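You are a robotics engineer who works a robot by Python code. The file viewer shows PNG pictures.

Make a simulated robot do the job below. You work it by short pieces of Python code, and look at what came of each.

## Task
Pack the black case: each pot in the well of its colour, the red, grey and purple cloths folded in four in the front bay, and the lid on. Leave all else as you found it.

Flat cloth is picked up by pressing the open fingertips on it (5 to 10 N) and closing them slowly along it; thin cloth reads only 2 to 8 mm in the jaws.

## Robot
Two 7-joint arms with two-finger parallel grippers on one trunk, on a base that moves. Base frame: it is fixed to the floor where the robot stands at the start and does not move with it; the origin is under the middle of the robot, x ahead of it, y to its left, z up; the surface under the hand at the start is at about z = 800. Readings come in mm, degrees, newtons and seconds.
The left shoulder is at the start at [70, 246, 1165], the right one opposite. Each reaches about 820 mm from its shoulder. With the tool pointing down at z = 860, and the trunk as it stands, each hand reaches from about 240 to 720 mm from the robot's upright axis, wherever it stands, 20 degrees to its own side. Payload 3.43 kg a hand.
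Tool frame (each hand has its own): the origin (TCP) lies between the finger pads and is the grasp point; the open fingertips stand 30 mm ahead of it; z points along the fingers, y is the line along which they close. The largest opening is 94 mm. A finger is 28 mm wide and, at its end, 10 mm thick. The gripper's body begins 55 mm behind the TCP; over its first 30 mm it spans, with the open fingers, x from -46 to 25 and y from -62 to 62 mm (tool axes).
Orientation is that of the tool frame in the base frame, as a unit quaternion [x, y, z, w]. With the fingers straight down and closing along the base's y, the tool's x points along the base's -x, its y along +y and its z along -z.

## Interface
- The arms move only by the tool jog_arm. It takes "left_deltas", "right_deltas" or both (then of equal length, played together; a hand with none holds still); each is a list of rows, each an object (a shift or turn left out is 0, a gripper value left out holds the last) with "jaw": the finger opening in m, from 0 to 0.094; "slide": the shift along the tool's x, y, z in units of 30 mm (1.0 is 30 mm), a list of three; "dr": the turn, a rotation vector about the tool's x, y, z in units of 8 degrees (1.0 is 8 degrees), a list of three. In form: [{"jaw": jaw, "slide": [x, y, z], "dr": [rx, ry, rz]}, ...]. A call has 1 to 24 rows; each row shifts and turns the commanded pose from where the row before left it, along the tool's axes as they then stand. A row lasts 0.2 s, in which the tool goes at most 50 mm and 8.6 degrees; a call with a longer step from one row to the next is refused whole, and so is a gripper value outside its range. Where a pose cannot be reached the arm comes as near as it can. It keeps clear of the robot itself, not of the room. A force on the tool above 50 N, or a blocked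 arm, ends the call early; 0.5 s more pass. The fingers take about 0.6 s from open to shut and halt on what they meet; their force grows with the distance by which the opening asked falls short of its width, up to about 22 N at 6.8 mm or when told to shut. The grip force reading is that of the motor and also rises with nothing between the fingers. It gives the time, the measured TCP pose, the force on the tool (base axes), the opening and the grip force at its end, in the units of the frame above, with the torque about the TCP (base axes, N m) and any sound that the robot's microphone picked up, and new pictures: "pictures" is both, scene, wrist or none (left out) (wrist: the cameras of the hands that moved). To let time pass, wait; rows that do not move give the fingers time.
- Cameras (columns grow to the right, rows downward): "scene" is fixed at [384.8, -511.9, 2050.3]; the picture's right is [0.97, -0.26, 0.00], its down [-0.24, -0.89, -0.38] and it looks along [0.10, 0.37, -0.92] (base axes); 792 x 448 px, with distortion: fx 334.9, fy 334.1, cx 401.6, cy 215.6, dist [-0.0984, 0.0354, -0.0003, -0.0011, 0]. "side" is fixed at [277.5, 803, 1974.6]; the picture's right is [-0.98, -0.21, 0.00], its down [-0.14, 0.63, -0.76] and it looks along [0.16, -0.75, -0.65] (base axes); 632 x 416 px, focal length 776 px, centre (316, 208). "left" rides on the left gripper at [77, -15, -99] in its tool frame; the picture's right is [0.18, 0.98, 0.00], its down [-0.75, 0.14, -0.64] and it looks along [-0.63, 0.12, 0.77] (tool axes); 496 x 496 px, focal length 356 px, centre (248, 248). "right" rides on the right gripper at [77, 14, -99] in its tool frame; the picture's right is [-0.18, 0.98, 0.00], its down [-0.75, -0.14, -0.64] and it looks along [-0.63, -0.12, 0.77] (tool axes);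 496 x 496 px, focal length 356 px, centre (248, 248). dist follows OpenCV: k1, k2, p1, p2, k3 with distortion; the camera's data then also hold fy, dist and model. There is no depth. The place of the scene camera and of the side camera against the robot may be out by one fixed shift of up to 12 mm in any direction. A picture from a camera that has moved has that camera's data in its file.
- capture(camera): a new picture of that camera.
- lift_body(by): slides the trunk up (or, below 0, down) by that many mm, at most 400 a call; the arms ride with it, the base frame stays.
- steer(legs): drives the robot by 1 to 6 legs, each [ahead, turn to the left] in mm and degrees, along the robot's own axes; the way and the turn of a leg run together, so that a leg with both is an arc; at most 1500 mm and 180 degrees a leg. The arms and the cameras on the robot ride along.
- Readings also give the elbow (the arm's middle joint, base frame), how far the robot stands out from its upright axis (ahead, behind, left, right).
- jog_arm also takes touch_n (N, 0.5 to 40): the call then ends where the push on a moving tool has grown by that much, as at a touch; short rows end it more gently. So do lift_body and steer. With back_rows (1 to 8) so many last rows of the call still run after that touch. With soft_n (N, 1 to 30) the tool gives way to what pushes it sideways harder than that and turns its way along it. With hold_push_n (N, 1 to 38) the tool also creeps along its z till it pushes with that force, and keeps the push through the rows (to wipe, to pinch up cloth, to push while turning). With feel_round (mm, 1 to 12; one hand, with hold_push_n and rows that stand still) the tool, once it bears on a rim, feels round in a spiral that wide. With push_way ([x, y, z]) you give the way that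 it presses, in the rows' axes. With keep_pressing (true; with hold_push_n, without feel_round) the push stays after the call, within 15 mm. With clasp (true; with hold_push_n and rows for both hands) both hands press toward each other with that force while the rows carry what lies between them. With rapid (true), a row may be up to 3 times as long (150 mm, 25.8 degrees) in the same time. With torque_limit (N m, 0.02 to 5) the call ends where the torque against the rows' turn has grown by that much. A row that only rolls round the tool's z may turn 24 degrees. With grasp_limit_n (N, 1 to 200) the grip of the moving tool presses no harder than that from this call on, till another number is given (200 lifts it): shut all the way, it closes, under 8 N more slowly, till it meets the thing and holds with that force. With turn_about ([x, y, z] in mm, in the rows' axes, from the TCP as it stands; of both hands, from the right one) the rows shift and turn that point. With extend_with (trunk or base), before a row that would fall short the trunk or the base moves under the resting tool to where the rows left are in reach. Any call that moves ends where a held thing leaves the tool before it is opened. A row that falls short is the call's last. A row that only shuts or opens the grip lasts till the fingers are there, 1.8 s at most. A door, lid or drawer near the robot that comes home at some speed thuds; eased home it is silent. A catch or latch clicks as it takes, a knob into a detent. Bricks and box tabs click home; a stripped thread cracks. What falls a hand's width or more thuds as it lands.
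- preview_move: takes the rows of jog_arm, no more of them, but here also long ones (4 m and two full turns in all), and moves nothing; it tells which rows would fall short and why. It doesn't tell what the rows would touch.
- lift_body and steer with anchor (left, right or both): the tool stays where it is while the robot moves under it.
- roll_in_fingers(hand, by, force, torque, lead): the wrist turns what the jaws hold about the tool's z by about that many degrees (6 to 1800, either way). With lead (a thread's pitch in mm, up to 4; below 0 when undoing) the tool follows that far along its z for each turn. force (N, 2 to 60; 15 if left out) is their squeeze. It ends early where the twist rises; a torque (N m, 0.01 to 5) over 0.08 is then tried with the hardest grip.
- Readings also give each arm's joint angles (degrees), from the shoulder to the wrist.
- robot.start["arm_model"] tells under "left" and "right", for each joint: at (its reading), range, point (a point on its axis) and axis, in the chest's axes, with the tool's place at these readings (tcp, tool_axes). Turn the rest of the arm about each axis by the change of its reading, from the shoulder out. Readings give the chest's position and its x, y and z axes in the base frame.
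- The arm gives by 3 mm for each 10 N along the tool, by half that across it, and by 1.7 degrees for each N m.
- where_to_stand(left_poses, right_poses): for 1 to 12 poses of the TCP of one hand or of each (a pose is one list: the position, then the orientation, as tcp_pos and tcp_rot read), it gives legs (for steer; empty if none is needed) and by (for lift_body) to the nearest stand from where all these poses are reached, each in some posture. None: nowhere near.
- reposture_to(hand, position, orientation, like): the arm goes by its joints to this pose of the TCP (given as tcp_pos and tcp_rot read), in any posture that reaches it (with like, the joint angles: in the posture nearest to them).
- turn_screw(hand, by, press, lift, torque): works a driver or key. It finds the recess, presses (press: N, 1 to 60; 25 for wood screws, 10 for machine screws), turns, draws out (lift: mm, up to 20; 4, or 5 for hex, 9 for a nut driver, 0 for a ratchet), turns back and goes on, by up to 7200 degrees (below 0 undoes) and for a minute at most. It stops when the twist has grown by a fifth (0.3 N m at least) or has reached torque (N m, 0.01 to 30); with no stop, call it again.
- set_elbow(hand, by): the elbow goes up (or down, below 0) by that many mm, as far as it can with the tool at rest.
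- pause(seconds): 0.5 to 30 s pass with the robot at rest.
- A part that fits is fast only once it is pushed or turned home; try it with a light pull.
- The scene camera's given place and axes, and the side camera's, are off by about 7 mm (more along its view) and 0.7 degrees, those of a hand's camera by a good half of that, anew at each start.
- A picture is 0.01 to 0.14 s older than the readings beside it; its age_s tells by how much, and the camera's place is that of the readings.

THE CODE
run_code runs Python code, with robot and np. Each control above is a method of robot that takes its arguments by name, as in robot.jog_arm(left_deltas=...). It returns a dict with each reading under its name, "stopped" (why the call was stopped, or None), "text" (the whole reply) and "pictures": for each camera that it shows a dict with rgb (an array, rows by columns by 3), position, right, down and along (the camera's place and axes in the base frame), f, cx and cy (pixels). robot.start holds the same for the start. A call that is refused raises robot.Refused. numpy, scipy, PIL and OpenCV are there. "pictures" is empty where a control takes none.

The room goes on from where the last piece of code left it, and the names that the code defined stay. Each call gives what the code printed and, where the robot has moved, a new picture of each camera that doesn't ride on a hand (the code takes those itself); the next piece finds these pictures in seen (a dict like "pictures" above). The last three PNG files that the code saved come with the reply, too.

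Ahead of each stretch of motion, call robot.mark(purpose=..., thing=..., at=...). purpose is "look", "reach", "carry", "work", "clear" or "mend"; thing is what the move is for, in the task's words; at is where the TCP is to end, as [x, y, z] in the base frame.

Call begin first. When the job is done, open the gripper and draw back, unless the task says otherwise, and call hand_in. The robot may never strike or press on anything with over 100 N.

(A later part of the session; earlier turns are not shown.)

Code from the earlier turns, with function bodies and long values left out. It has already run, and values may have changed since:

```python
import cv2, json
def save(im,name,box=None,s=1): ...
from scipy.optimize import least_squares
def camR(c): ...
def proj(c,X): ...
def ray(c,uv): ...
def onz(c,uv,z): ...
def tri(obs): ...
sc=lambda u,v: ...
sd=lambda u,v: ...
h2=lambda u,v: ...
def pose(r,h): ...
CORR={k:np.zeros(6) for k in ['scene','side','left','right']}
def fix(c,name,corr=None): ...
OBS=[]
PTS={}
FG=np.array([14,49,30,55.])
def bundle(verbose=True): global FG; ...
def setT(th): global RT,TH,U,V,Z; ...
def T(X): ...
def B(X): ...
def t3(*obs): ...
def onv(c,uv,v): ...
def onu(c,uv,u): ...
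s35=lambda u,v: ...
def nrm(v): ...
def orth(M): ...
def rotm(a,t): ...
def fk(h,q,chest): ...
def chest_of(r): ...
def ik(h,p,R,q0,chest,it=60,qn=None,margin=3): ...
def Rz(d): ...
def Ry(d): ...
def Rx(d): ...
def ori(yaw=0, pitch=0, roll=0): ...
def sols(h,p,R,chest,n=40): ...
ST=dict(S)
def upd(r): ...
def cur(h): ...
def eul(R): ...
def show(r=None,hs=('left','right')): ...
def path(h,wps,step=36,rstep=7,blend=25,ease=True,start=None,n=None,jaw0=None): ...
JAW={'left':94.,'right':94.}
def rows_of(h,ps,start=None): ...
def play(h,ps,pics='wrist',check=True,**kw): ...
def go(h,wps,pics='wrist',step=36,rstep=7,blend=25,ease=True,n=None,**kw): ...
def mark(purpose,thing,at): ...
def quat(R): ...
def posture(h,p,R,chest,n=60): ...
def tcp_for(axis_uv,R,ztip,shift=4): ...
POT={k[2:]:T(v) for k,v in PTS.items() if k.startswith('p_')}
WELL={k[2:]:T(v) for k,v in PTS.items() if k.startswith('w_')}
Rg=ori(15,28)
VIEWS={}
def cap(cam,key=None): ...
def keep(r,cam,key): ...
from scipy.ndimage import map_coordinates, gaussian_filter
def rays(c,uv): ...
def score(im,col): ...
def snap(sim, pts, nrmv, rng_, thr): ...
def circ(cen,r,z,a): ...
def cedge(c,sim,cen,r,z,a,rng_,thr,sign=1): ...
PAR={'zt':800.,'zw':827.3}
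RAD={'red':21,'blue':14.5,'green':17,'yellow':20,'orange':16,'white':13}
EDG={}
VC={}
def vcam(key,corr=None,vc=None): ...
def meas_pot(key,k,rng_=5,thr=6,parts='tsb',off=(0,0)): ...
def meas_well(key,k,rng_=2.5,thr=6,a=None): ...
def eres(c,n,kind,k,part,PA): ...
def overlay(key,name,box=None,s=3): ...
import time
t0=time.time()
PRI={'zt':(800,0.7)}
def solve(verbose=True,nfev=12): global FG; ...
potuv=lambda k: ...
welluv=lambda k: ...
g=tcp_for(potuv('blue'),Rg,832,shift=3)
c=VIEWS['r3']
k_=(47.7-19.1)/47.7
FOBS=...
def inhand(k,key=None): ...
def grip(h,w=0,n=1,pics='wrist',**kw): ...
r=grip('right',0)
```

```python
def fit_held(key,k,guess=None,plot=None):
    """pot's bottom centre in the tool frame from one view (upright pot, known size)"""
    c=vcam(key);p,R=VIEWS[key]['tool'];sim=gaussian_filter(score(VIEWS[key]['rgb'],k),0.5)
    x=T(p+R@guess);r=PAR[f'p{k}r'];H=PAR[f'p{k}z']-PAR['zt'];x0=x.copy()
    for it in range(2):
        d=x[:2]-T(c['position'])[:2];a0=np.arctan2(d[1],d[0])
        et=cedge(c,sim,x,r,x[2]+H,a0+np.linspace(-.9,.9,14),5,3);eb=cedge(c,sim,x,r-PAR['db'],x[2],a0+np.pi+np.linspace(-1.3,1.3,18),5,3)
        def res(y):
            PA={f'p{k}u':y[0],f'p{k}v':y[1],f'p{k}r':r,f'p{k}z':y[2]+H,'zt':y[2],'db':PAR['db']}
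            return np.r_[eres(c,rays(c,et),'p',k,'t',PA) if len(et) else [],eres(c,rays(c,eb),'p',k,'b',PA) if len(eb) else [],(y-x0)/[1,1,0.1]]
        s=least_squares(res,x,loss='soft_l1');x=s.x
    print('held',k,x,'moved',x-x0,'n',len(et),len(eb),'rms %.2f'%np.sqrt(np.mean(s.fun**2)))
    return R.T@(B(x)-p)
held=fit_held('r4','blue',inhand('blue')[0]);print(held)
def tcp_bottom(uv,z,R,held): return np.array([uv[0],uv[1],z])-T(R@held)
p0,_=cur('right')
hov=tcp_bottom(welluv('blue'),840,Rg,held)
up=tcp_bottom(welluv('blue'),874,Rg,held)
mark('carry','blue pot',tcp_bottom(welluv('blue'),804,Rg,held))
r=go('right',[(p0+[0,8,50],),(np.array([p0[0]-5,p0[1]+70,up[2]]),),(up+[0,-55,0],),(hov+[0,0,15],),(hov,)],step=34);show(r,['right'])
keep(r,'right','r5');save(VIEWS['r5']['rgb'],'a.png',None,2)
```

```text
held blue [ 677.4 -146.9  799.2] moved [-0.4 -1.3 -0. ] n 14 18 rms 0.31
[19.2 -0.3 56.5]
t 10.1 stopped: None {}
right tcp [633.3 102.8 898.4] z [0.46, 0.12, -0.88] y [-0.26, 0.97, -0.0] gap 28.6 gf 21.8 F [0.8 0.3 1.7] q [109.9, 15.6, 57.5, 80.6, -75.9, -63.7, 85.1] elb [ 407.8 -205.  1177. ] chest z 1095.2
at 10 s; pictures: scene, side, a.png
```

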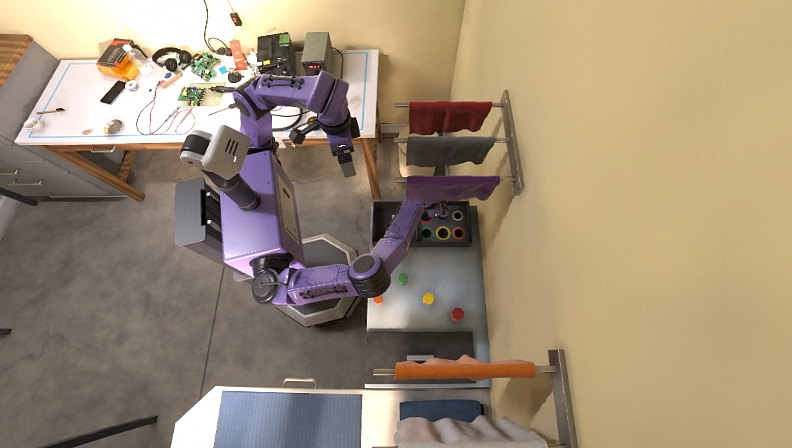

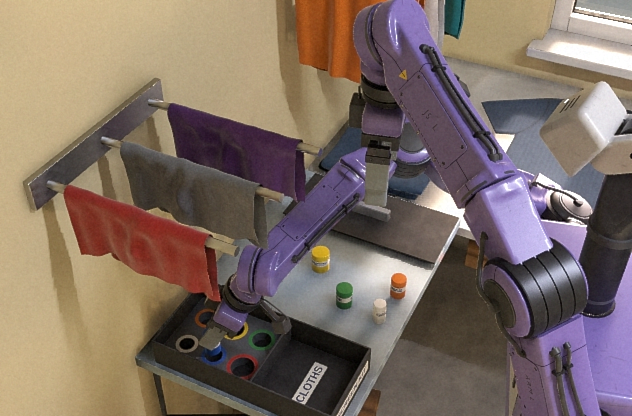

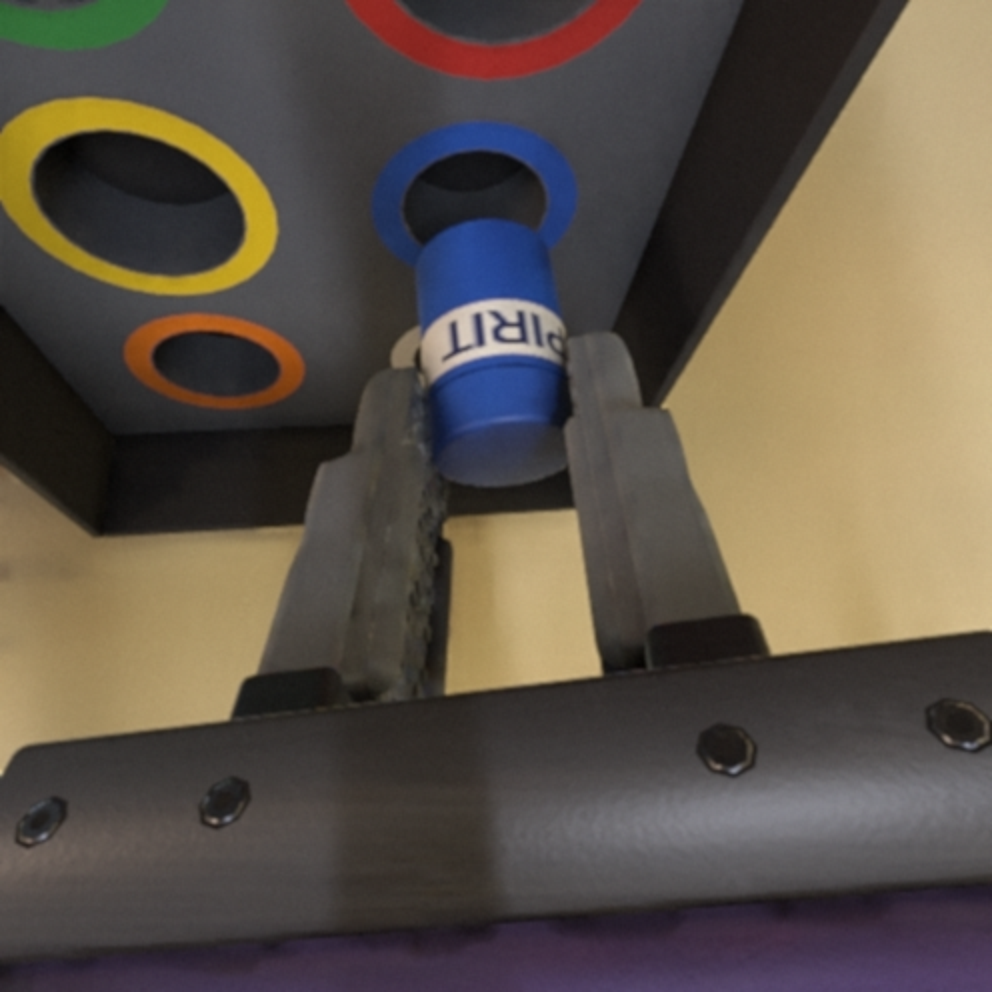

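```python
for it in range(2):
    rg_=7 if it==0 else 3
    meas_well('r5','yellow',rg_,4);meas_well('r5','orange',rg_*.7,4);meas_well('r5','blue',rg_,3,a=np.linspace(105,285,20));meas_well('r5','red',rg_,4,a=np.linspace(-40,70,14));
    EDG['r5','w','green','o']=cedge(vcam('r5'),gaussian_filter(score(VIEWS['r5']['rgb'],'green'),.5),welluv('green'),PAR['wgreeno'],PAR['zw'],np.radians(np.linspace(-10,90,12)),rg_,3)
    solve()
overlay('r5','a.png',(0,0,400,280),3)
p,R=cur('right');print('bottom',p+T(R@held),'well',welluv('blue'))
c=vcam('r5');print('rim',tri([(c,np.array(h2(98,535))),(vcam('r1'),np.array(h2(782,271))),(vcam('l1'),np.array(h2(260,427)))]))
print(T(tri([(c,np.array(h2(98,535))),(vcam('r1'),np.array(h2(782,271))),(vcam('l1'),np.array(h2(260,427)))])[0]))
```

```text
cost 97 2552 [13.5 47.8 28.8 56.9] zt 799.3 zw 822.2 db -0.1
scene [-0.36, -0.87, 23.3, 0.2, 0.86, 0.07]
side [1.28, 3.22, -9.63, 0.15, -0.41, 0.09]
left [2.43, 1.62, 3.02, -0.29, 0.19, -0.06]
right [-1.82, -3.67, 2.69, -0.29, 0.04, -0.54]
red pot [ 678.5 -269.5   20.1  845.3] well [582.1 104.6  22.4  29.4]
blue pot [ 678.1 -145.6   14.4  844.6] well [643.8 104.5  16.6  23.5]
green pot [ 489.2 -144.2   16.7  842.7] well [581.6  32.5  18.   25.7]
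yellow pot [ 578.8 -216.5   18.7  843.1] well [643.8  32.4  20.7  27.6]
orange pot [ 401.2 -217.9   15.1  843.7] well [703.9  32.3  17.3  24.6]
white pot [ 411.  -137.    12.5  845. ] well [704.  104.6  14.1  21.8]
cost 99 2558 [13.5 47.8 28.8 56.9] zt 799.2 zw 822.2 db -0.1
scene [-0.42, -0.9, 23.29, 0.2, 0.85, 0.07]
side [1.33, 3.2, -9.65, 0.15, -0.41, 0.09]
left [2.43, 1.61, 3.04, -0.28, 0.19, -0.06]
right [-1.81, -3.73, 2.72, -0.26, 0.04, -0.53]
red pot [ 678.5 -269.5   20.   845.3] well [582.2 104.6  22.5  29.3]
blue pot [ 678.2 -145.6   14.4  844.6] well [643.8 104.5  16.6  23.5]
green pot [ 489.2 -144.2   16.7  842.7] well [581.7  32.4  18.   25.7]
yellow pot [ 578.9 -216.5   18.7  843.1] well [643.9  32.4  20.7  27.6]
orange pot [ 401.2 -217.9   15.1  843.7] well [703.9  32.3  17.4  24.6]
white pot [ 411.  -137.    12.5  845. ] well [704.1 104.6  14.1  21.8]
bottom [642.9 105.1 839.5] well [643.8 104.5]
rim (array([ 719.6, -199.5,  856.2]), [array([-0.4, -0.5]), array([-0.2,  0.8]), array([ 0.2, -0.1])])
[746.6 -14.3 856.2]
at 10 s; pictures: a.png
```

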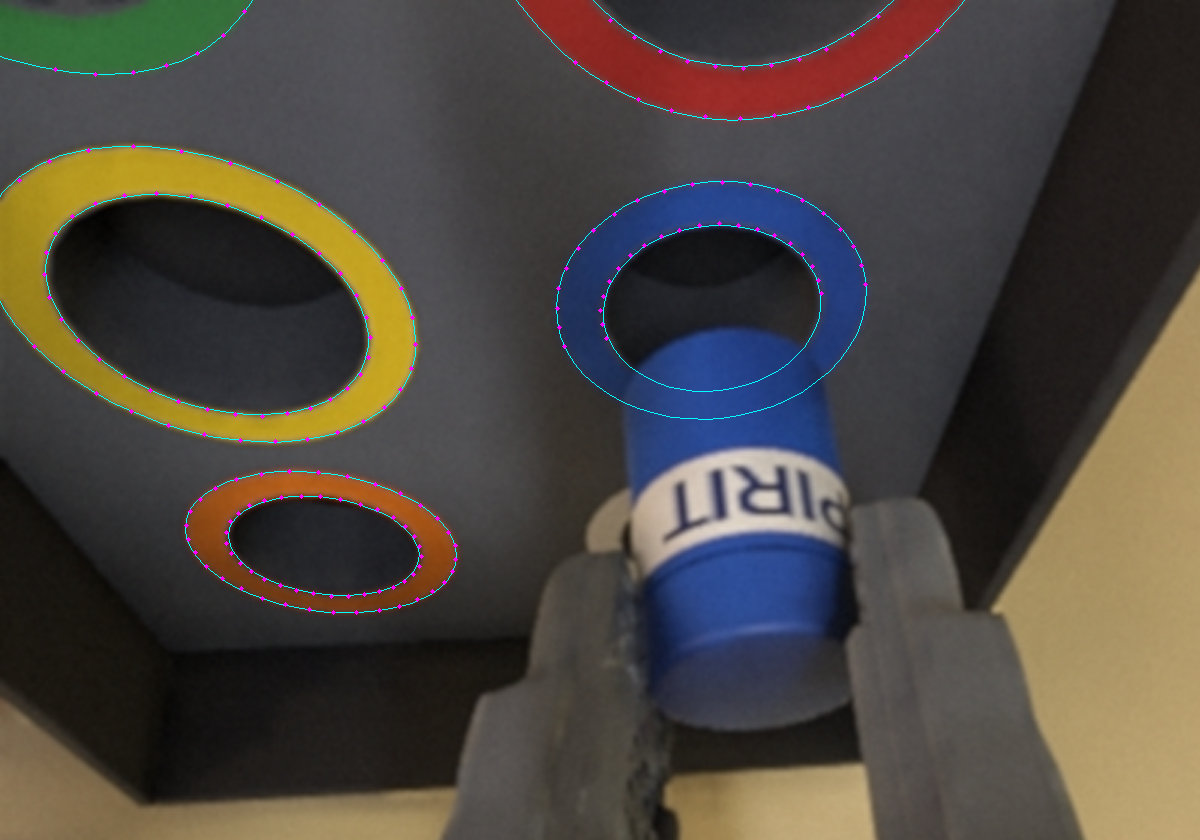

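```python
held=fit_held('r4','blue',inhand('blue')[0])
r=go('right',[(tcp_bottom(welluv('blue'),828,Rg,held),),(tcp_bottom(welluv('blue'),800,Rg,held),)],step=5,blend=2,ease=False,touch_n=4);show(r,['right'])
p,R=cur('right');print('bottom',p+T(R@held));print(r['text'][:300])
keep(r,'right','r6');save(VIEWS['r6']['rgb'],'a.png',None,2)
```

```text
held blue [ 713.1 -397.5  759.1] moved [0. 0. 0.] n 0 0 rms 0.00
t 12.2 stopped: stopped in row 8 (right hand): the force on the tool changed by as much as was asked; the commanded pose now lies on the row's line, as far along as the tool got {}
right tcp [629.8 131.7 900.7] z [0.46, 0.12, -0.88] y [-0.26, 0.97, 0.0] gap 28.6 gf 22.3 F [0.8 1.1 1.8] q [109.4, 10.3, 57.6, 75.8, -73.2, -64.1, 85.1] elb [ 405.  -177.9 1176. ] chest z 1095.2
bottom [ 674.8 -116.5  801.1]
time_s: 12.2
left_tcp_pos: [358.1, -26.9, 1345.7]
left_tcp_rot: [0.001, 1.0, 0.0, 0.002]
left_wrist_force: [0.0, 0.0, 0.4]
left_wrist_torque: [0.0, 0.0, 0.03]
left_finger_gap: 94.1
left_finger_force: 0.0
left_joint angles: [164.8, -7.2, 52.2, 49.1, 57.6, -155.2, 114.5]
left_elbow: [162.0, 187.0, 136
at 12 s; pictures: scene, side, a.png
```

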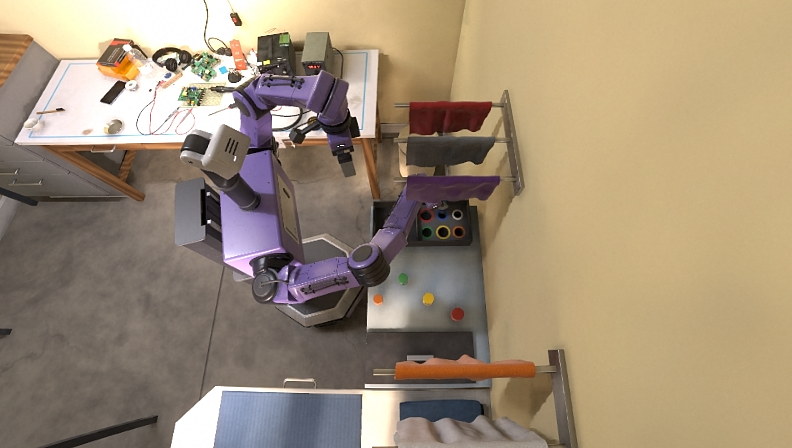

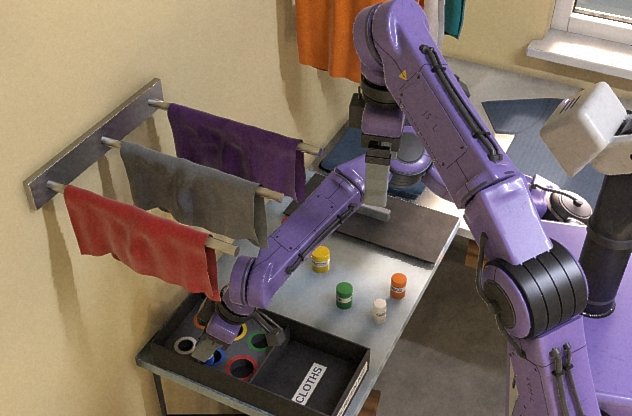

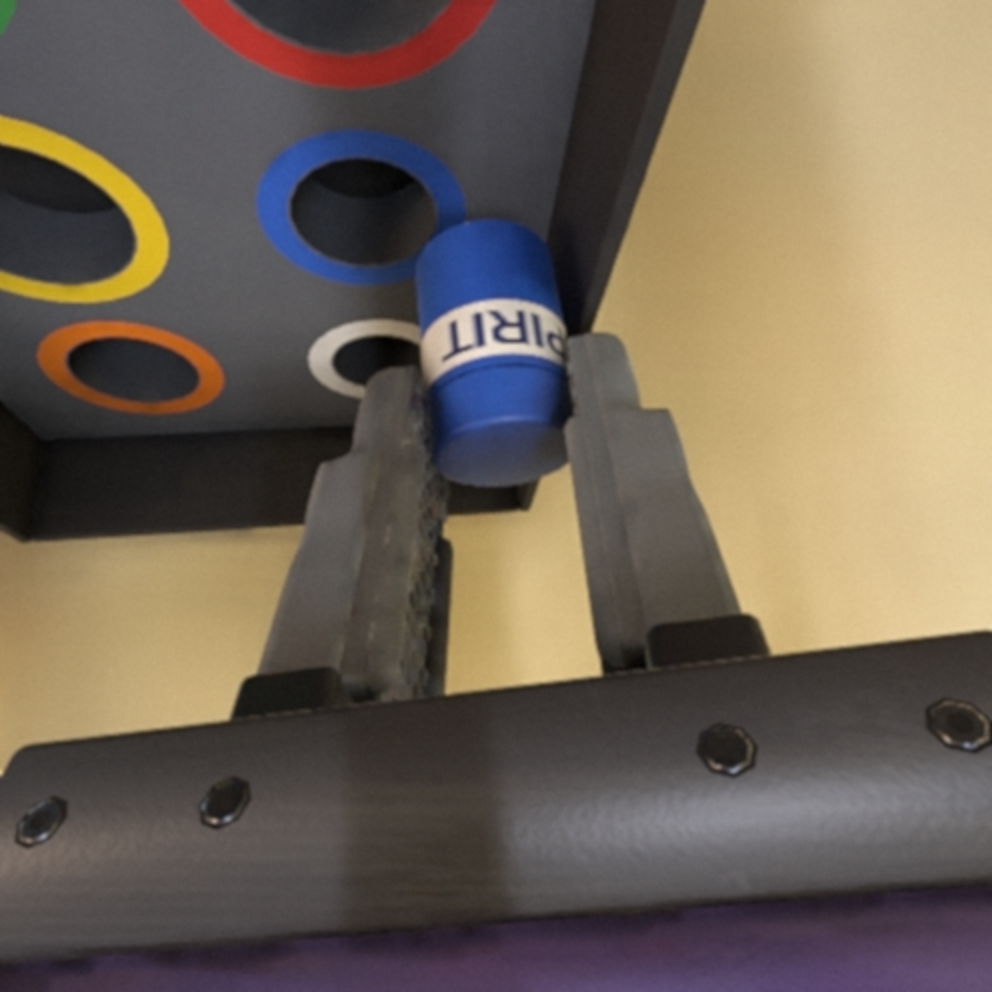

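```python
def inhand(k,key):
    p,R=VIEWS[key]['tool'];return R.T@(B([*potuv(k),PAR['zt']])-p)
held=fit_held('r4','blue',inhand('blue','r4'));print(held)
def find_well(key,k,rng_=7,a=None,thr=4):
    c=vcam(key);sim=gaussian_filter(score(VIEWS[key]['rgb'],k),0.5);x=welluv(k).copy()
    a=np.linspace(0,2*np.pi,32,endpoint=False) if a is None else np.radians(a)
    for rg_ in(rng_,rng_*.6,rng_*.4):
        eo=cedge(c,sim,x,PAR[f'w{k}o'],PAR['zw'],a,max(rg_,1.5),thr);ei=cedge(c,sim,x,PAR[f'w{k}i'],PAR['zw'],a,max(rg_,1.5),thr,-1)
        def res(y):
            PA=dict(PAR);PA[f'w{k}u'],PA[f'w{k}v']=y
            return np.r_[eres(c,rays(c,eo),'w',k,'o',PA) if len(eo) else [],eres(c,rays(c,ei),'w',k,'i',PA) if len(ei) else [],(y-x)*.01]
        s=least_squares(res,x,loss='soft_l1');x=s.x
    print(key,'well',k,x,'diff',x-welluv(k),'n',len(eo),len(ei),'rms %.2f'%np.sqrt(np.mean(s.fun**2)))
    return x
find_well('r6','blue',8,np.linspace(110,380,28));find_well('r6','orange',6);find_well('r6','yellow',8,np.linspace(0,180,20));find_well('r6','red',8,np.linspace(-50,50,14))
cap('side','s6');cap('left','l6')
for k in('red','white','green'): find_well('s6',k,2.5);find_well('side0',k,2.5)
a=np.abs(VIEWS['s6']['rgb'].astype(int)-VIEWS['side0']['rgb']).clip(0,60)*4
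save(a.astype(np.uint8),'a.png',(120,260,420,416),4)
```

```text
held blue [ 677.5 -146.8  799.2] moved [-0.7 -1.3 -0.1] n 14 18 rms 0.37
[19.1 -0.3 56.6]
r6 well blue [644.5 107.9] diff [0.7 3.4] n 28 28 rms 0.45
r6 well orange [705.7  36.2] diff [1.8 3.8] n 32 32 rms 0.42
r6 well yellow [645.5  35.8] diff [1.6 3.4] n 18 18 rms 0.22
r6 well red [582.9 107.5] diff [0.7 2.9] n 14 13 rms 0.43
s6 well red [581.9 107.5] diff [-0.2  2.9] n 27 29 rms 0.32
side0 well red [582.1 104.3] diff [-0.1 -0.3] n 27 29 rms 0.32
s6 well white [704.1 109.3] diff [0.  4.7] n 29 32 rms 0.19
side0 well white [704.  104.8] diff [-0.   0.2] n 32 32 rms 0.10
s6 well green [582.3  35.6] diff [0.7 3.2] n 23 24 rms 0.15
side0 well green [581.8  32.3] diff [ 0.1 -0.1] n 32 32 rms 0.17
at 12 s; pictures: a.png
```

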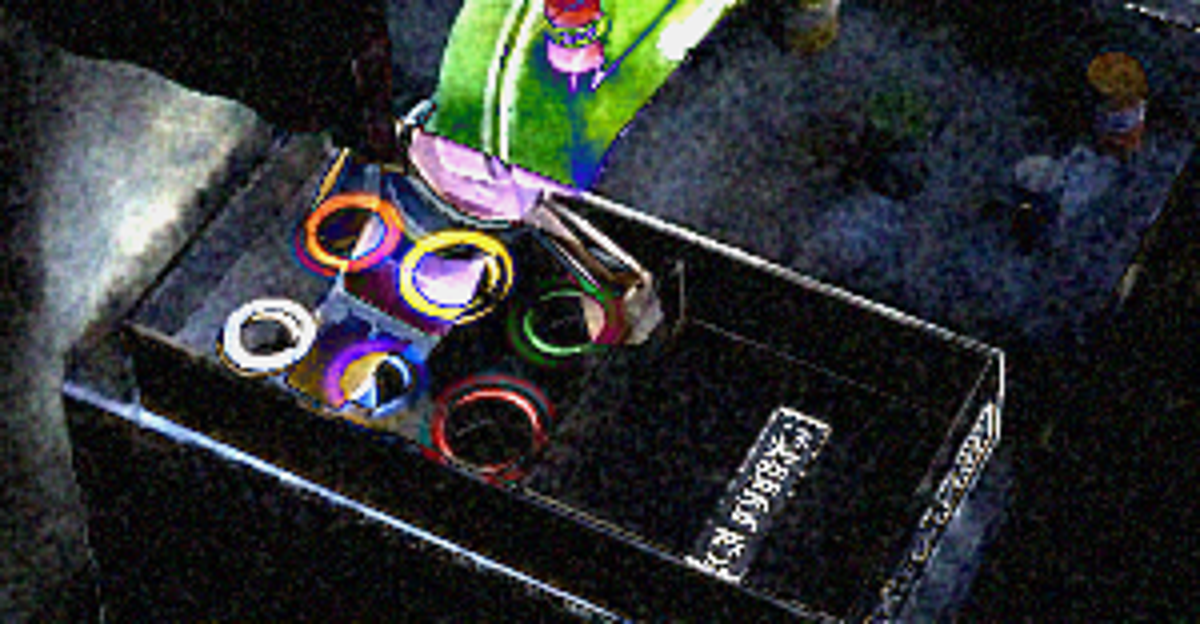

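```python
W0={k:welluv(k).copy() for k in RAD}
def set_case(du,dv,rot):
    c0=np.array([644,68.5]);M=Rz(rot)[:2,:2]
    for k in RAD: PAR[f'w{k}u'],PAR[f'w{k}v']=c0+M@(W0[k]-c0)+[du,dv]
def fit_case(ms):
    # ms: {colour: measured uv}
    def res(x):
        set_case(*x);return np.concatenate([welluv(k)-v for k,v in ms.items()]+[[(x[2]-CASE[2])*2]])
    s=least_squares(res,CASE);set_case(*s.x);CASE[:]=s.x;print('case',np.round(s.x,2).tolist(),s.fun)
CASE=np.array([1.0,3.5,0.55]);set_case(*CASE);print({k:welluv(k) for k in RAD})
def insert(k,R,held,top=828):
    p,_=cur('right');b=p+T(R@held)
    assert np.linalg.norm(b[:2]-welluv(k))<5 and 825<b[2]<860,b
    r=go('right',[(tcp_bottom(welluv(k),top,R,held),),(tcp_bottom(welluv(k),800,R,held),)],step=5,blend=2,ease=False,touch_n=3.5);show(r,['right'])
    p,Rn=cur('right');b=p+T(Rn@held);print('bottom',b,'well',welluv(k));return r,b
t=tcp_bottom(welluv('blue'),834,Rg,held);print(t,cur('right')[0])
assert np.linalg.norm(t-cur('right')[0])<35
mark('mend','blue pot',t)
r=go('right',[(t+[0,0,4],),(t,)],step=14,blend=5);keep(r,'right','r7')
x=find_well('r7','blue',4,np.linspace(120,270,20));find_well('r7','yellow',4);find_well('r7','orange',4)
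assert np.linalg.norm(x-welluv('blue'))<1.2
mark('carry','blue pot',tcp_bottom(welluv('blue'),804,Rg,held))
r,b=insert('blue',Rg,held)
keep(r,'right','r8');save(VIEWS['r8']['rgb'],'a.png',None,2)
```

```text
{'red': array([582.8, 107.5]), 'blue': array([644.5, 108. ]), 'green': array([583. ,  35.4]), 'yellow': array([645.2,  35.9]), 'orange': array([705.3,  36.4]), 'white': array([704.7, 108.6])}
[635.  105.7 893. ] [629.8 131.7 900.7]
r7 well blue [643.5 108. ] diff [-1.  0.] n 20 20 rms 0.33
r7 well yellow [644.5  36.1] diff [-0.8  0.2] n 28 32 rms 0.24
r7 well orange [704.4  36.7] diff [-0.9  0.3] n 32 32 rms 0.26
t 14.8 stopped: stopped in row 5 (right hand): the force on the tool changed by as much as was asked; the commanded pose now lies on the row's line, as far along as the tool got {}
right tcp [634.7 105.9 882.3] z [0.46, 0.12, -0.88] y [-0.26, 0.97, -0.0] gap 28.6 gf 22.5 F [1.6 0.2 2. ] q [108.8, 14.0, 55.8, 79.1, -76.5, -61.3, 84.8] elb [ 409.  -197.5 1172. ] chest z 1095.5
bottom [644.3 108.1 823.4] well [644.5 108. ]
at 15 s; pictures: scene, side, a.png
```

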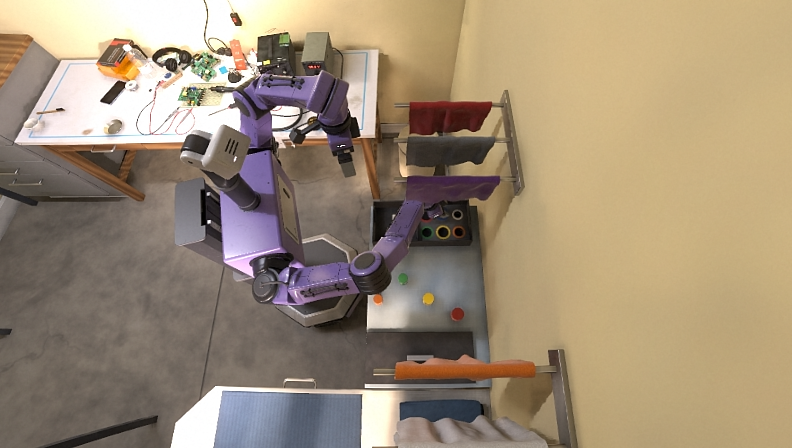

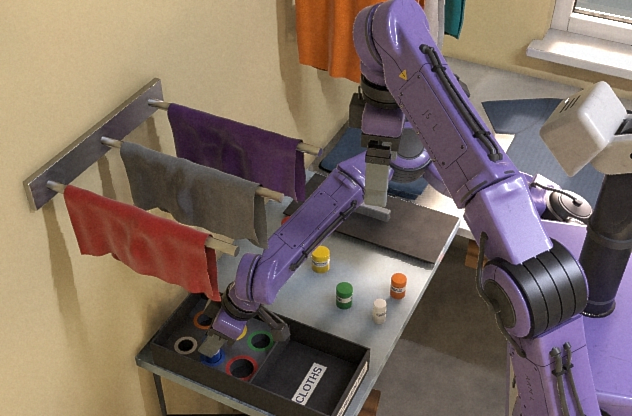

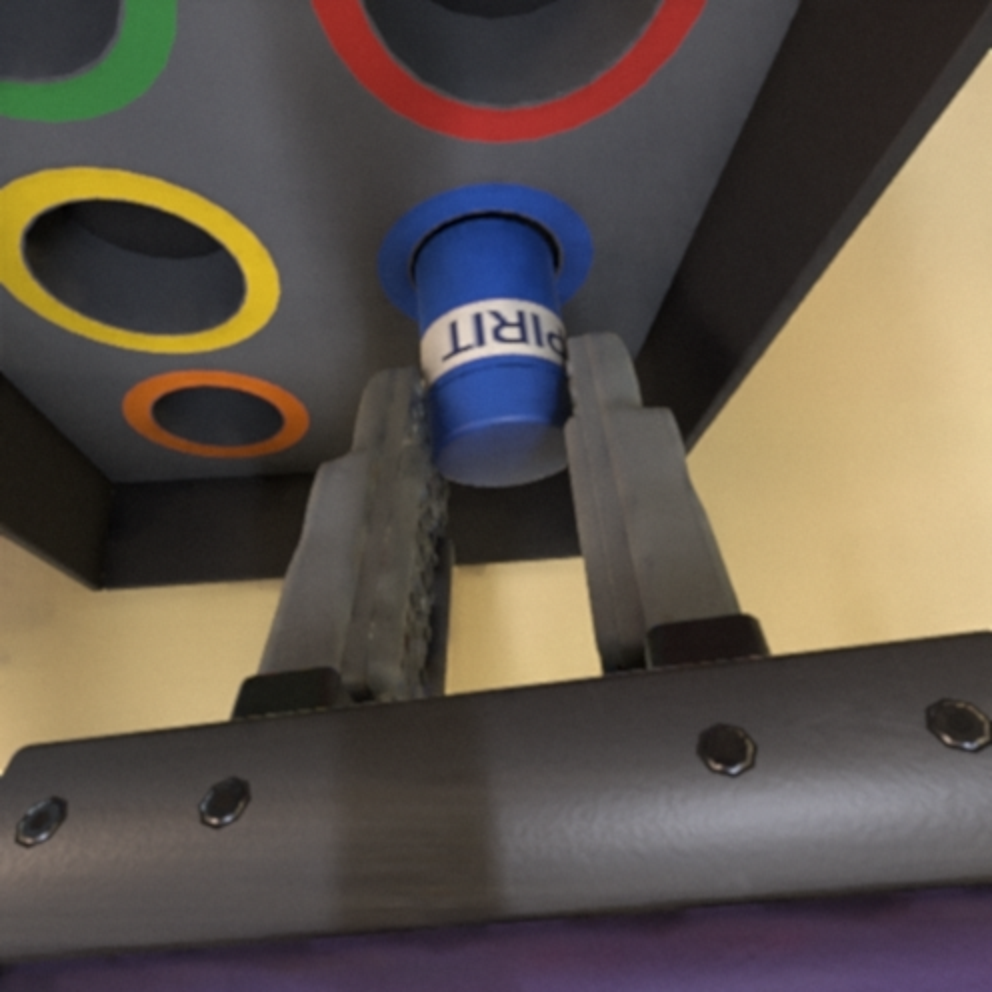

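```python
x=find_well('r8','blue',4,np.linspace(120,270,20));find_well('r8','yellow',4);find_well('r8','orange',4);find_well('r8','red',4,np.linspace(-50,70,20))
h8=fit_held('r8','blue',held);h5=fit_held('r5','blue',held);print(h8,h5,held)
c=vcam('r8');s=8;im=cv2.resize(VIEWS['r8']['rgb'],None,fx=s,fy=s,interpolation=cv2.INTER_CUBIC);a=np.linspace(0,6.3,60)
im=np.clip(im*1.6,0,255).astype(np.uint8)
save(im,'b.png',(180*s,80*s,310*s,250*s),0.8)
cv2.polylines(im,[np.int32(proj(c,circ(x,16.6,PAR['zw'],a))*s)],False,(0,255,255),1)
cv2.polylines(im,[np.int32(proj(c,circ(b,14.5,b[2],a))*s)],False,(255,255,0),1)
save(im,'a.png',(180*s,80*s,310*s,250*s),0.8)
```

```text
r8 well blue [645.4 108.4] diff [0.9 0.4] n 20 20 rms 0.39
r8 well yellow [646.6  35.8] diff [ 1.4 -0.2] n 26 25 rms 0.41
r8 well orange [707.7  36.1] diff [ 2.4 -0.3] n 32 29 rms 0.36
r8 well red [583.8 108. ] diff [0.9 0.5] n 20 20 rms 0.35
held blue [644.4 108.  823.4] moved [ 0.  -0.2  0. ] n 6 18 rms 0.50
held blue [643.  104.9 839.5] moved [-0.1 -0.2  0. ] n 5 16 rms 1.25
[19.1 -0.5 56.6] [19.2 -0.4 56.6] [19.1 -0.3 56.6]
at 15 s; pictures: b.png, a.png
```

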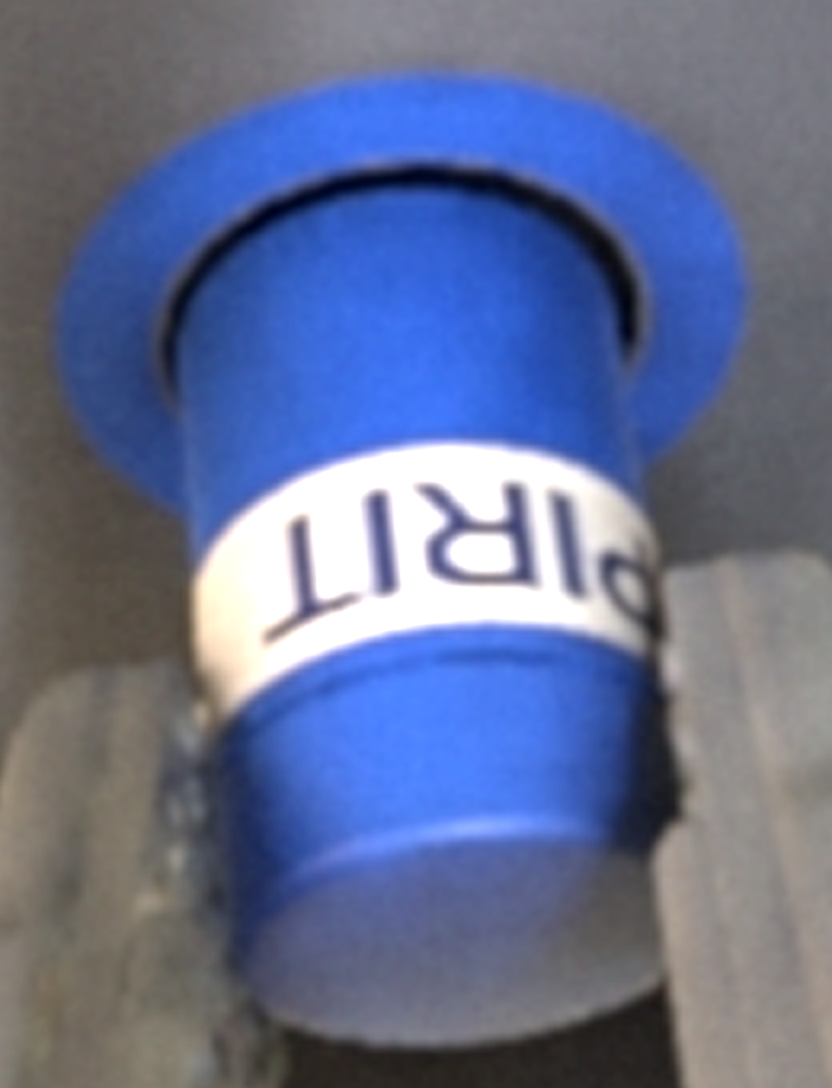

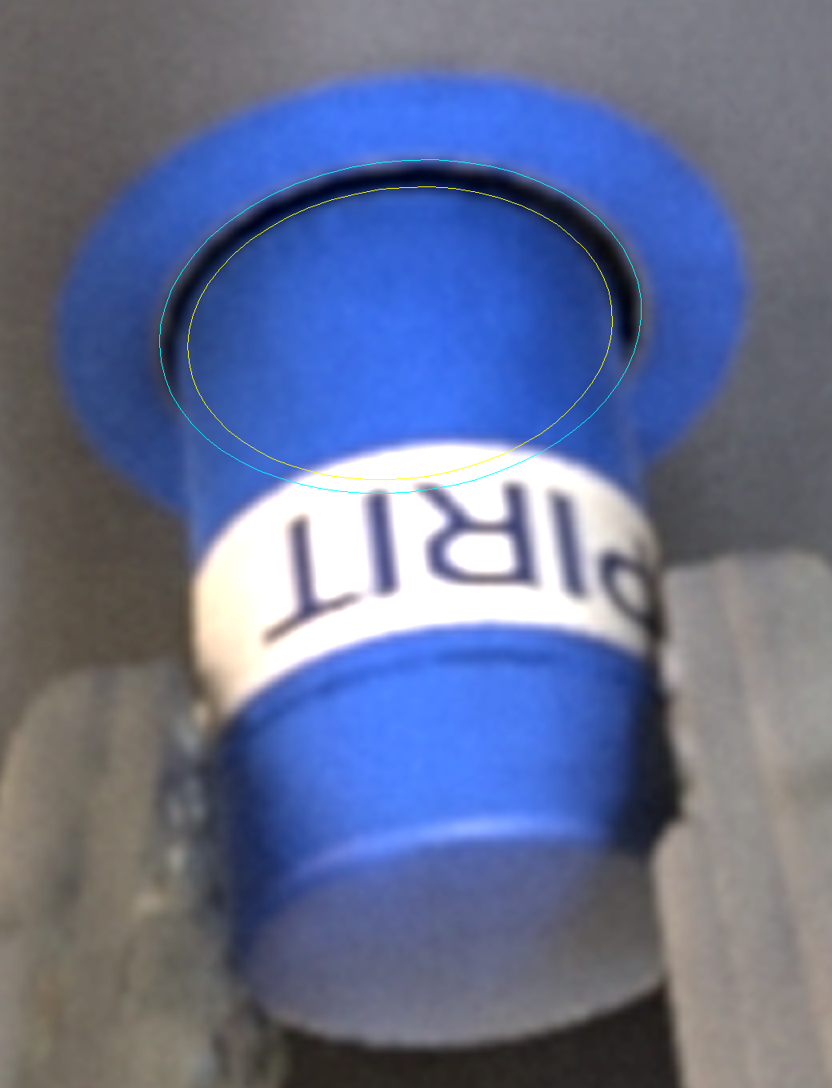

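```python
cap('right','r9')
x=find_well('r9','blue',4,np.linspace(120,270,20));find_well('r9','yellow',4);find_well('r9','orange',4)
set_case(0.1,3.8,0.55);CASE[:]=[0.1,3.8,0.55];print(welluv('blue'))
tg=welluv('blue')+[-0.3,0.1]
r=go('right',[(tcp_bottom(tg,823.2,Rg,held),),(tcp_bottom(tg,800,Rg,held),)],step=3,blend=0.5,ease=False,touch_n=4.5);show(r,['right'])
p,Rn=cur('right');b=p+T(Rn@held);print('bottom',b)
cap('right','r10');save(VIEWS['r10']['rgb'],'a.png',(100,40,400,300),3)
```

```text
r9 well blue [645.4 108.4] diff [0.9 0.4] n 20 20 rms 0.38
r9 well yellow [646.6  35.8] diff [ 1.4 -0.2] n 26 26 rms 0.42
r9 well orange [707.7  36.1] diff [ 2.4 -0.3] n 32 27 rms 0.35
[643.6 108.3]
t 17.6 stopped: stopped in row 9 (right hand): the force on the tool changed by as much as was asked; the commanded pose now lies on the row's line, as far along as the tool got {}
right tcp [634.2 105.9 862. ] z [0.46, 0.12, -0.88] y [-0.26, 0.97, -0.0] gap 28.6 gf 21.8 F [2.  0.7 2. ] q [107.4, 13.1, 54.0, 78.7, -78.7, -58.7, 85.9] elb [ 410.6 -191.9 1165. ] chest z 1095.4
bottom [643.9 108.2 803.1]
at 18 s; pictures: scene, side, a.png
```

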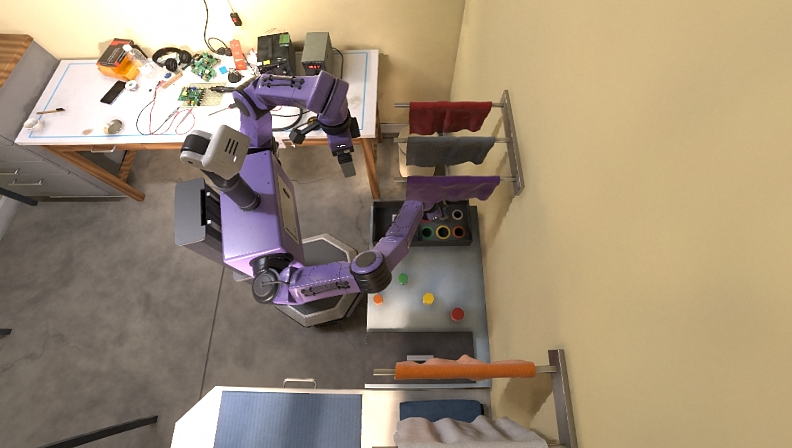

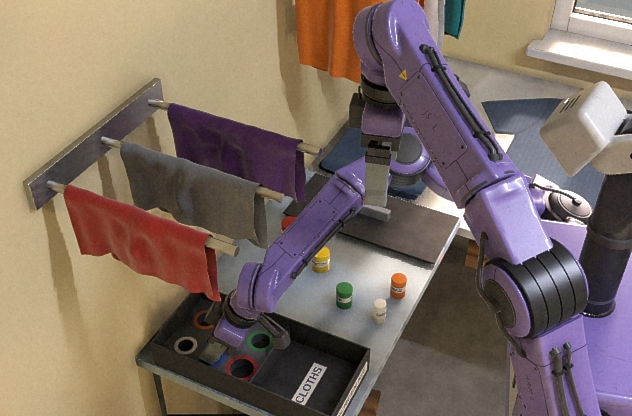

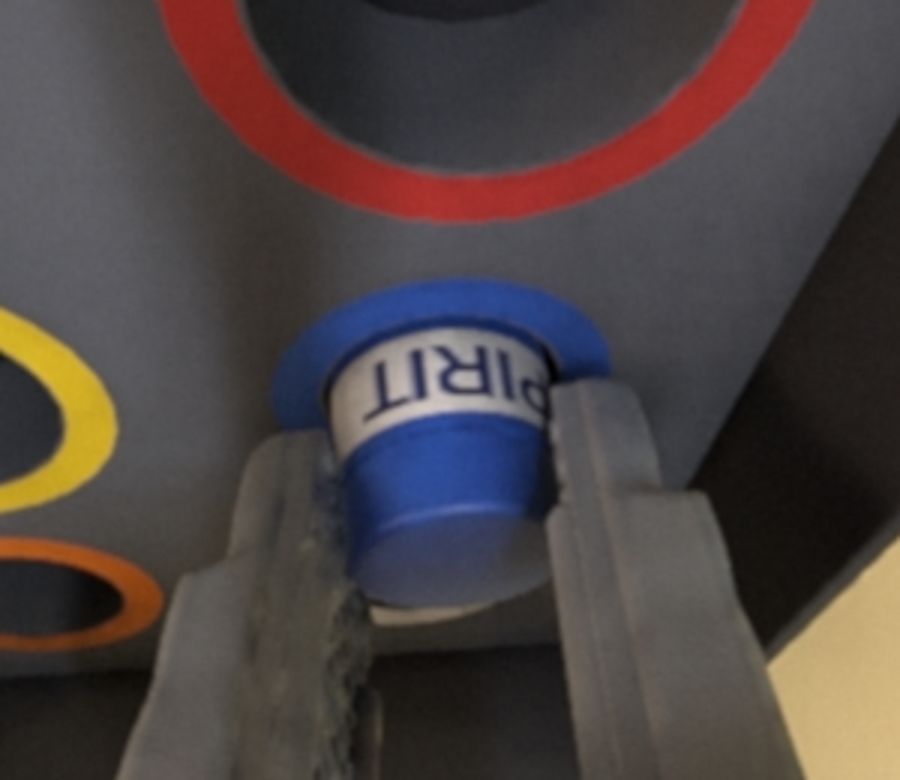

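```python
def pnp(key,spec,rng_=6,plot=False):
    """camera pose against the case from the rings; gives the 6-dof change"""
    c0=vcam(key);x=np.zeros(6);sims={k:gaussian_filter(score(VIEWS[key]['rgb'],k),0.5) for k in spec}
    for rg_ in(rng_,rng_*.6,2.5):
        c=fix(c0,'right',x);E={}
        for k,a in spec.items():
            a=np.linspace(0,2*np.pi,32,endpoint=False) if a is None else np.radians(np.linspace(a[0],a[1],20))
            for q,sg in(('o',1),('i',-1)):
                e=cedge(c,sims[k],welluv(k),PAR[f'w{k}{q}'],PAR['zw'],a,rg_,3.5,sg)
                if len(e)>2: E[k,q]=rays(c,e)
        def res(y):
            c=fix(c0,'right',y)
            return np.concatenate([eres(c,n,'w',k,q,PAR)/0.5 for (k,q),n in E.items()]+[y/[1.5,1.5,1.5,.2,.2,.2]])
        s=least_squares(res,x,loss='soft_l1');x=s.x
    return x,np.sqrt(np.mean(s.fun**2))*.5,sum(len(v) for v in E.values())
def seen_bottom(key,spec,held,rng_=6):
    x,rms,n=pnp(key,spec,rng_);c0=vcam(key);c=fix(c0,'right',x);p,R=VIEWS[key]['tool']
    b=p+R@held;b2=c['position']+camR(c).T@camR(c0)@(b-c0['position'])
    print(key,'told',T(b),'seen',T(b2),'rms %.2f n %d'%(rms,n),np.round(x,2).tolist());return T(b2),T(b)
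PAR.update(wgreeni=18.7,wgreeno=25.5,wwhitei=14.8,wwhiteo=21.6)
for key in('r7','r8','r10'):
    seen_bottom(key,dict(yellow=None,orange=None,blue=(120,270),red=(-50,70),green=(0,90)),held)
print(welluv('blue'))
def leave_and_reach(kprev,k,yaw,pitch=28,via=None):
    global Rg,g
    p,R=cur('right');w=2*PAR[f'p{kprev}r']+10
    mark('clear',kprev+' pot',p+[0,0,45])
    r=grip('right',w,pics='none')
    Rn=ori(yaw,pitch);g=tcp_for(potuv(k),Rn,832,3);pre=g+Rz(yaw)@[-22,0,48];w2=2*PAR[f'p{k}r']+26
    mark('reach',k+' pot',g)
    wp=[(p+[0,0,48],R,w)]+(via or [])+[(pre+[0,0,8],Rn,w2),(pre,Rn,w2)]
    r=go('right',wp,step=38,rstep=7.5);show(r,['right']);Rg=Rn
    keep(r,'right','pre_'+k);return r
r=leave_and_reach('blue','white',85,via=[(np.array([560,10,915]),ori(40,28),44)])
save(VIEWS['pre_white']['rgb'],'a.png',None,2)
```

```text
r7 told [644.4 107.5 835.1] seen [643.7 107.7 835.9] rms 0.43 n 215 [-0.39, 0.3, -1.0, 0.08, -0.15, -0.3]
r8 told [644.3 108.1 823.4] seen [643.1 108.1 822.6] rms 0.49 n 233 [-0.92, -0.97, -0.79, -0.06, -0.25, -0.32]
r10 told [643.9 108.2 803.1] seen [643.  108.1 803.2] rms 0.52 n 230 [-0.95, -0.26, -0.89, 0.0, -0.24, -0.32]
[643.6 108.3]
t 21.3 stopped: None {}
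right tcp [ 409.  -170.4  908.7] z [0.04, 0.46, -0.89] y [-1.0, 0.08, 0.0] gap 50.6 gf 0.1 F [-0.  -1.1 -0.6] q [126.8, 103.6, 51.7, 139.3, -57.1, -84.9, -9.8] elb [ 176.1 -505.1 1054. ] chest z 1095.4
at 21 s; pictures: scene, side, a.png
```

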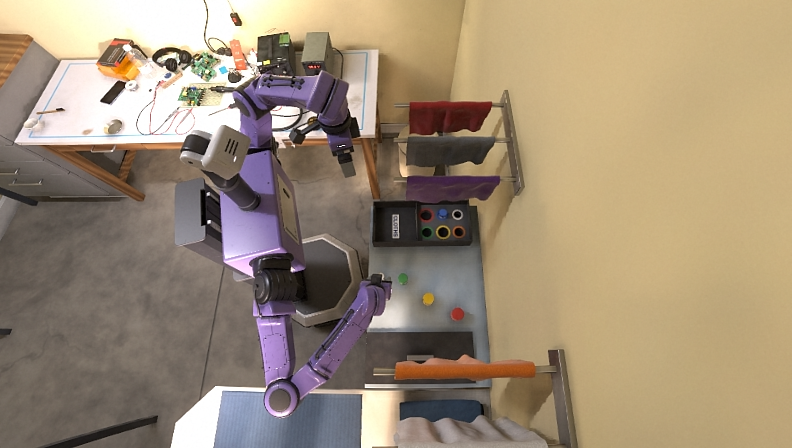

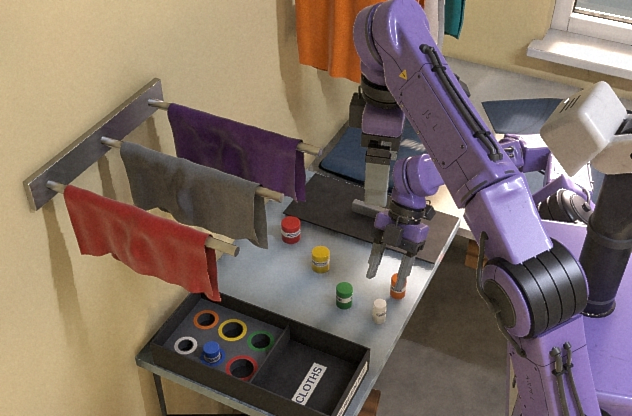

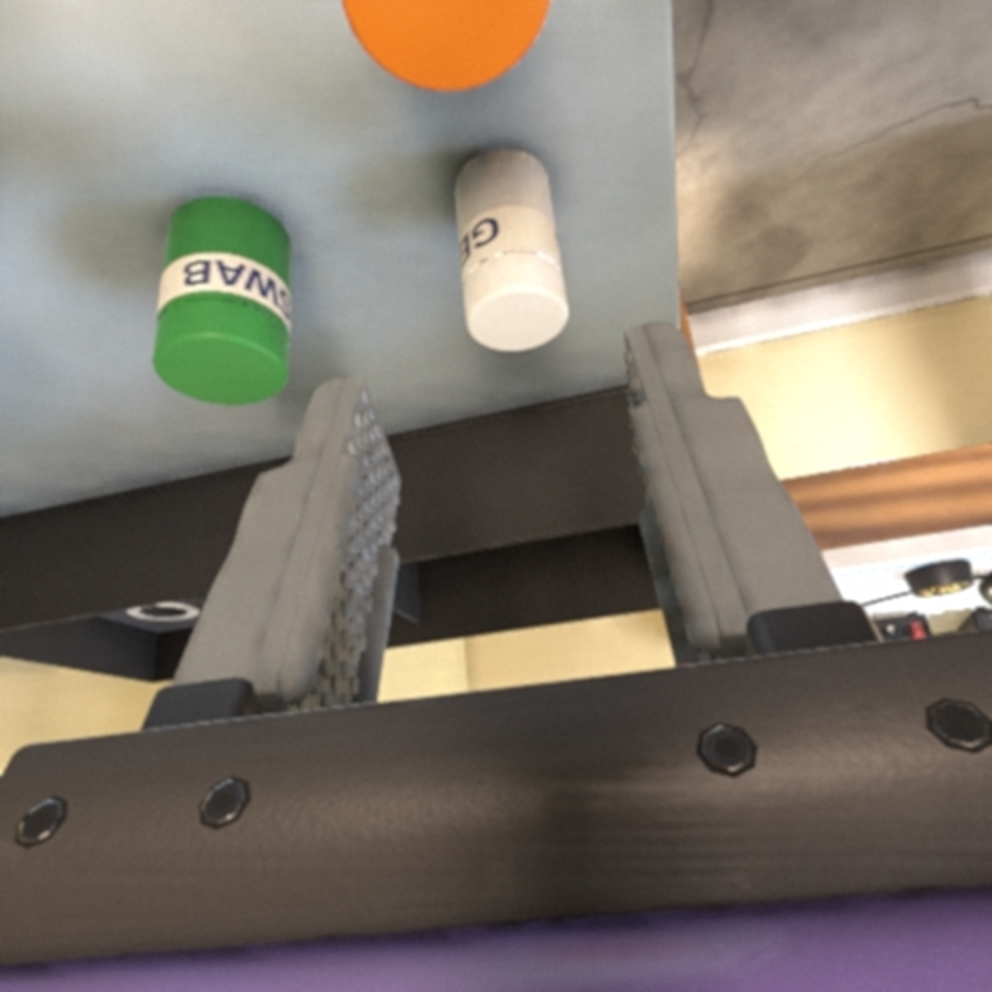

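```python
def pscore(im,k):
    im=im.astype(float)
    if k=='white': return gaussian_filter((im[...,0]-im[...,2])*1.5+im.mean(2)*0.3,0.7)
    return gaussian_filter(score(im,k),0.5)
def fit_pot(keys,k,rng_=7,parts='tb',name=None):
    x=np.array([PAR[f'p{k}{a}'] for a in 'uvrz']);x0=x.copy()
    for rg_ in(rng_,rng_*.6,3):
        E=[]
        for key in keys:
            c=vcam(key);sim=pscore(VIEWS[key]['rgb'],k);d=x[:2]-T(c['position'])[:2];a0=np.arctan2(d[1],d[0])
            if 't' in parts: E.append((c,'t',cedge(c,sim,x,x[2],x[3],a0+np.linspace(-1.45,1.45,22),rg_,3)))
            if 'b' in parts: E.append((c,'b',cedge(c,sim,x,x[2],PAR['zt'],a0+np.pi+np.linspace(-1.3,1.3,18),rg_,2)))
        def res(y):
            PA={f'p{k}u':y[0],f'p{k}v':y[1],f'p{k}r':y[2],f'p{k}z':y[3],'zt':PAR['zt'],'db':0}
            return np.concatenate([eres(c,rays(c,e),'p',k,q,PA)/.5 for c,q,e in E if len(e)]+[(y-x0)/[5,5,1,2]])
        s=least_squares(res,x,loss='soft_l1');x=s.x
    for a,v in zip('uvrz',x): PAR[f'p{k}{a}']=v
    print('pot',k,x,'diff',x-x0,[len(e) for c,q,e in E],'rms %.2f'%(np.sqrt(np.mean(s.fun**2))*.5))
    if name:
        s=4;c=vcam(keys[-1]);im=cv2.resize(VIEWS[keys[-1]]['rgb'],None,fx=s,fy=s,interpolation=cv2.INTER_CUBIC);a=np.linspace(0,6.3,60)
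        for z in(PAR['zt'],x[3]): cv2.polylines(im,[np.int32(proj(c,circ(x,x[2],z,a))*s)],False,(0,255,255),1)
        save(im,name,(150*s,30*s,350*s,270*s),0.7)
fit_pot(['pre_white'],'white',8,name='a.png');fit_pot(['pre_white'],'green');fit_pot(['pre_white'],'orange',8,parts='t')
```

```text
pot white [ 408.5 -134.    12.8  845. ] diff [-2.5  3.   0.3 -0. ] [22, 18] rms 0.20
pot green [ 488.2 -141.8   16.4  844.9] diff [-1.   2.4 -0.3  2.1] [22, 18] rms 0.12
pot orange [ 400.9 -215.    15.7  844.2] diff [-0.3  2.9  0.6  0.5] [21] rms 0.12
at 21 s; pictures: a.png
```

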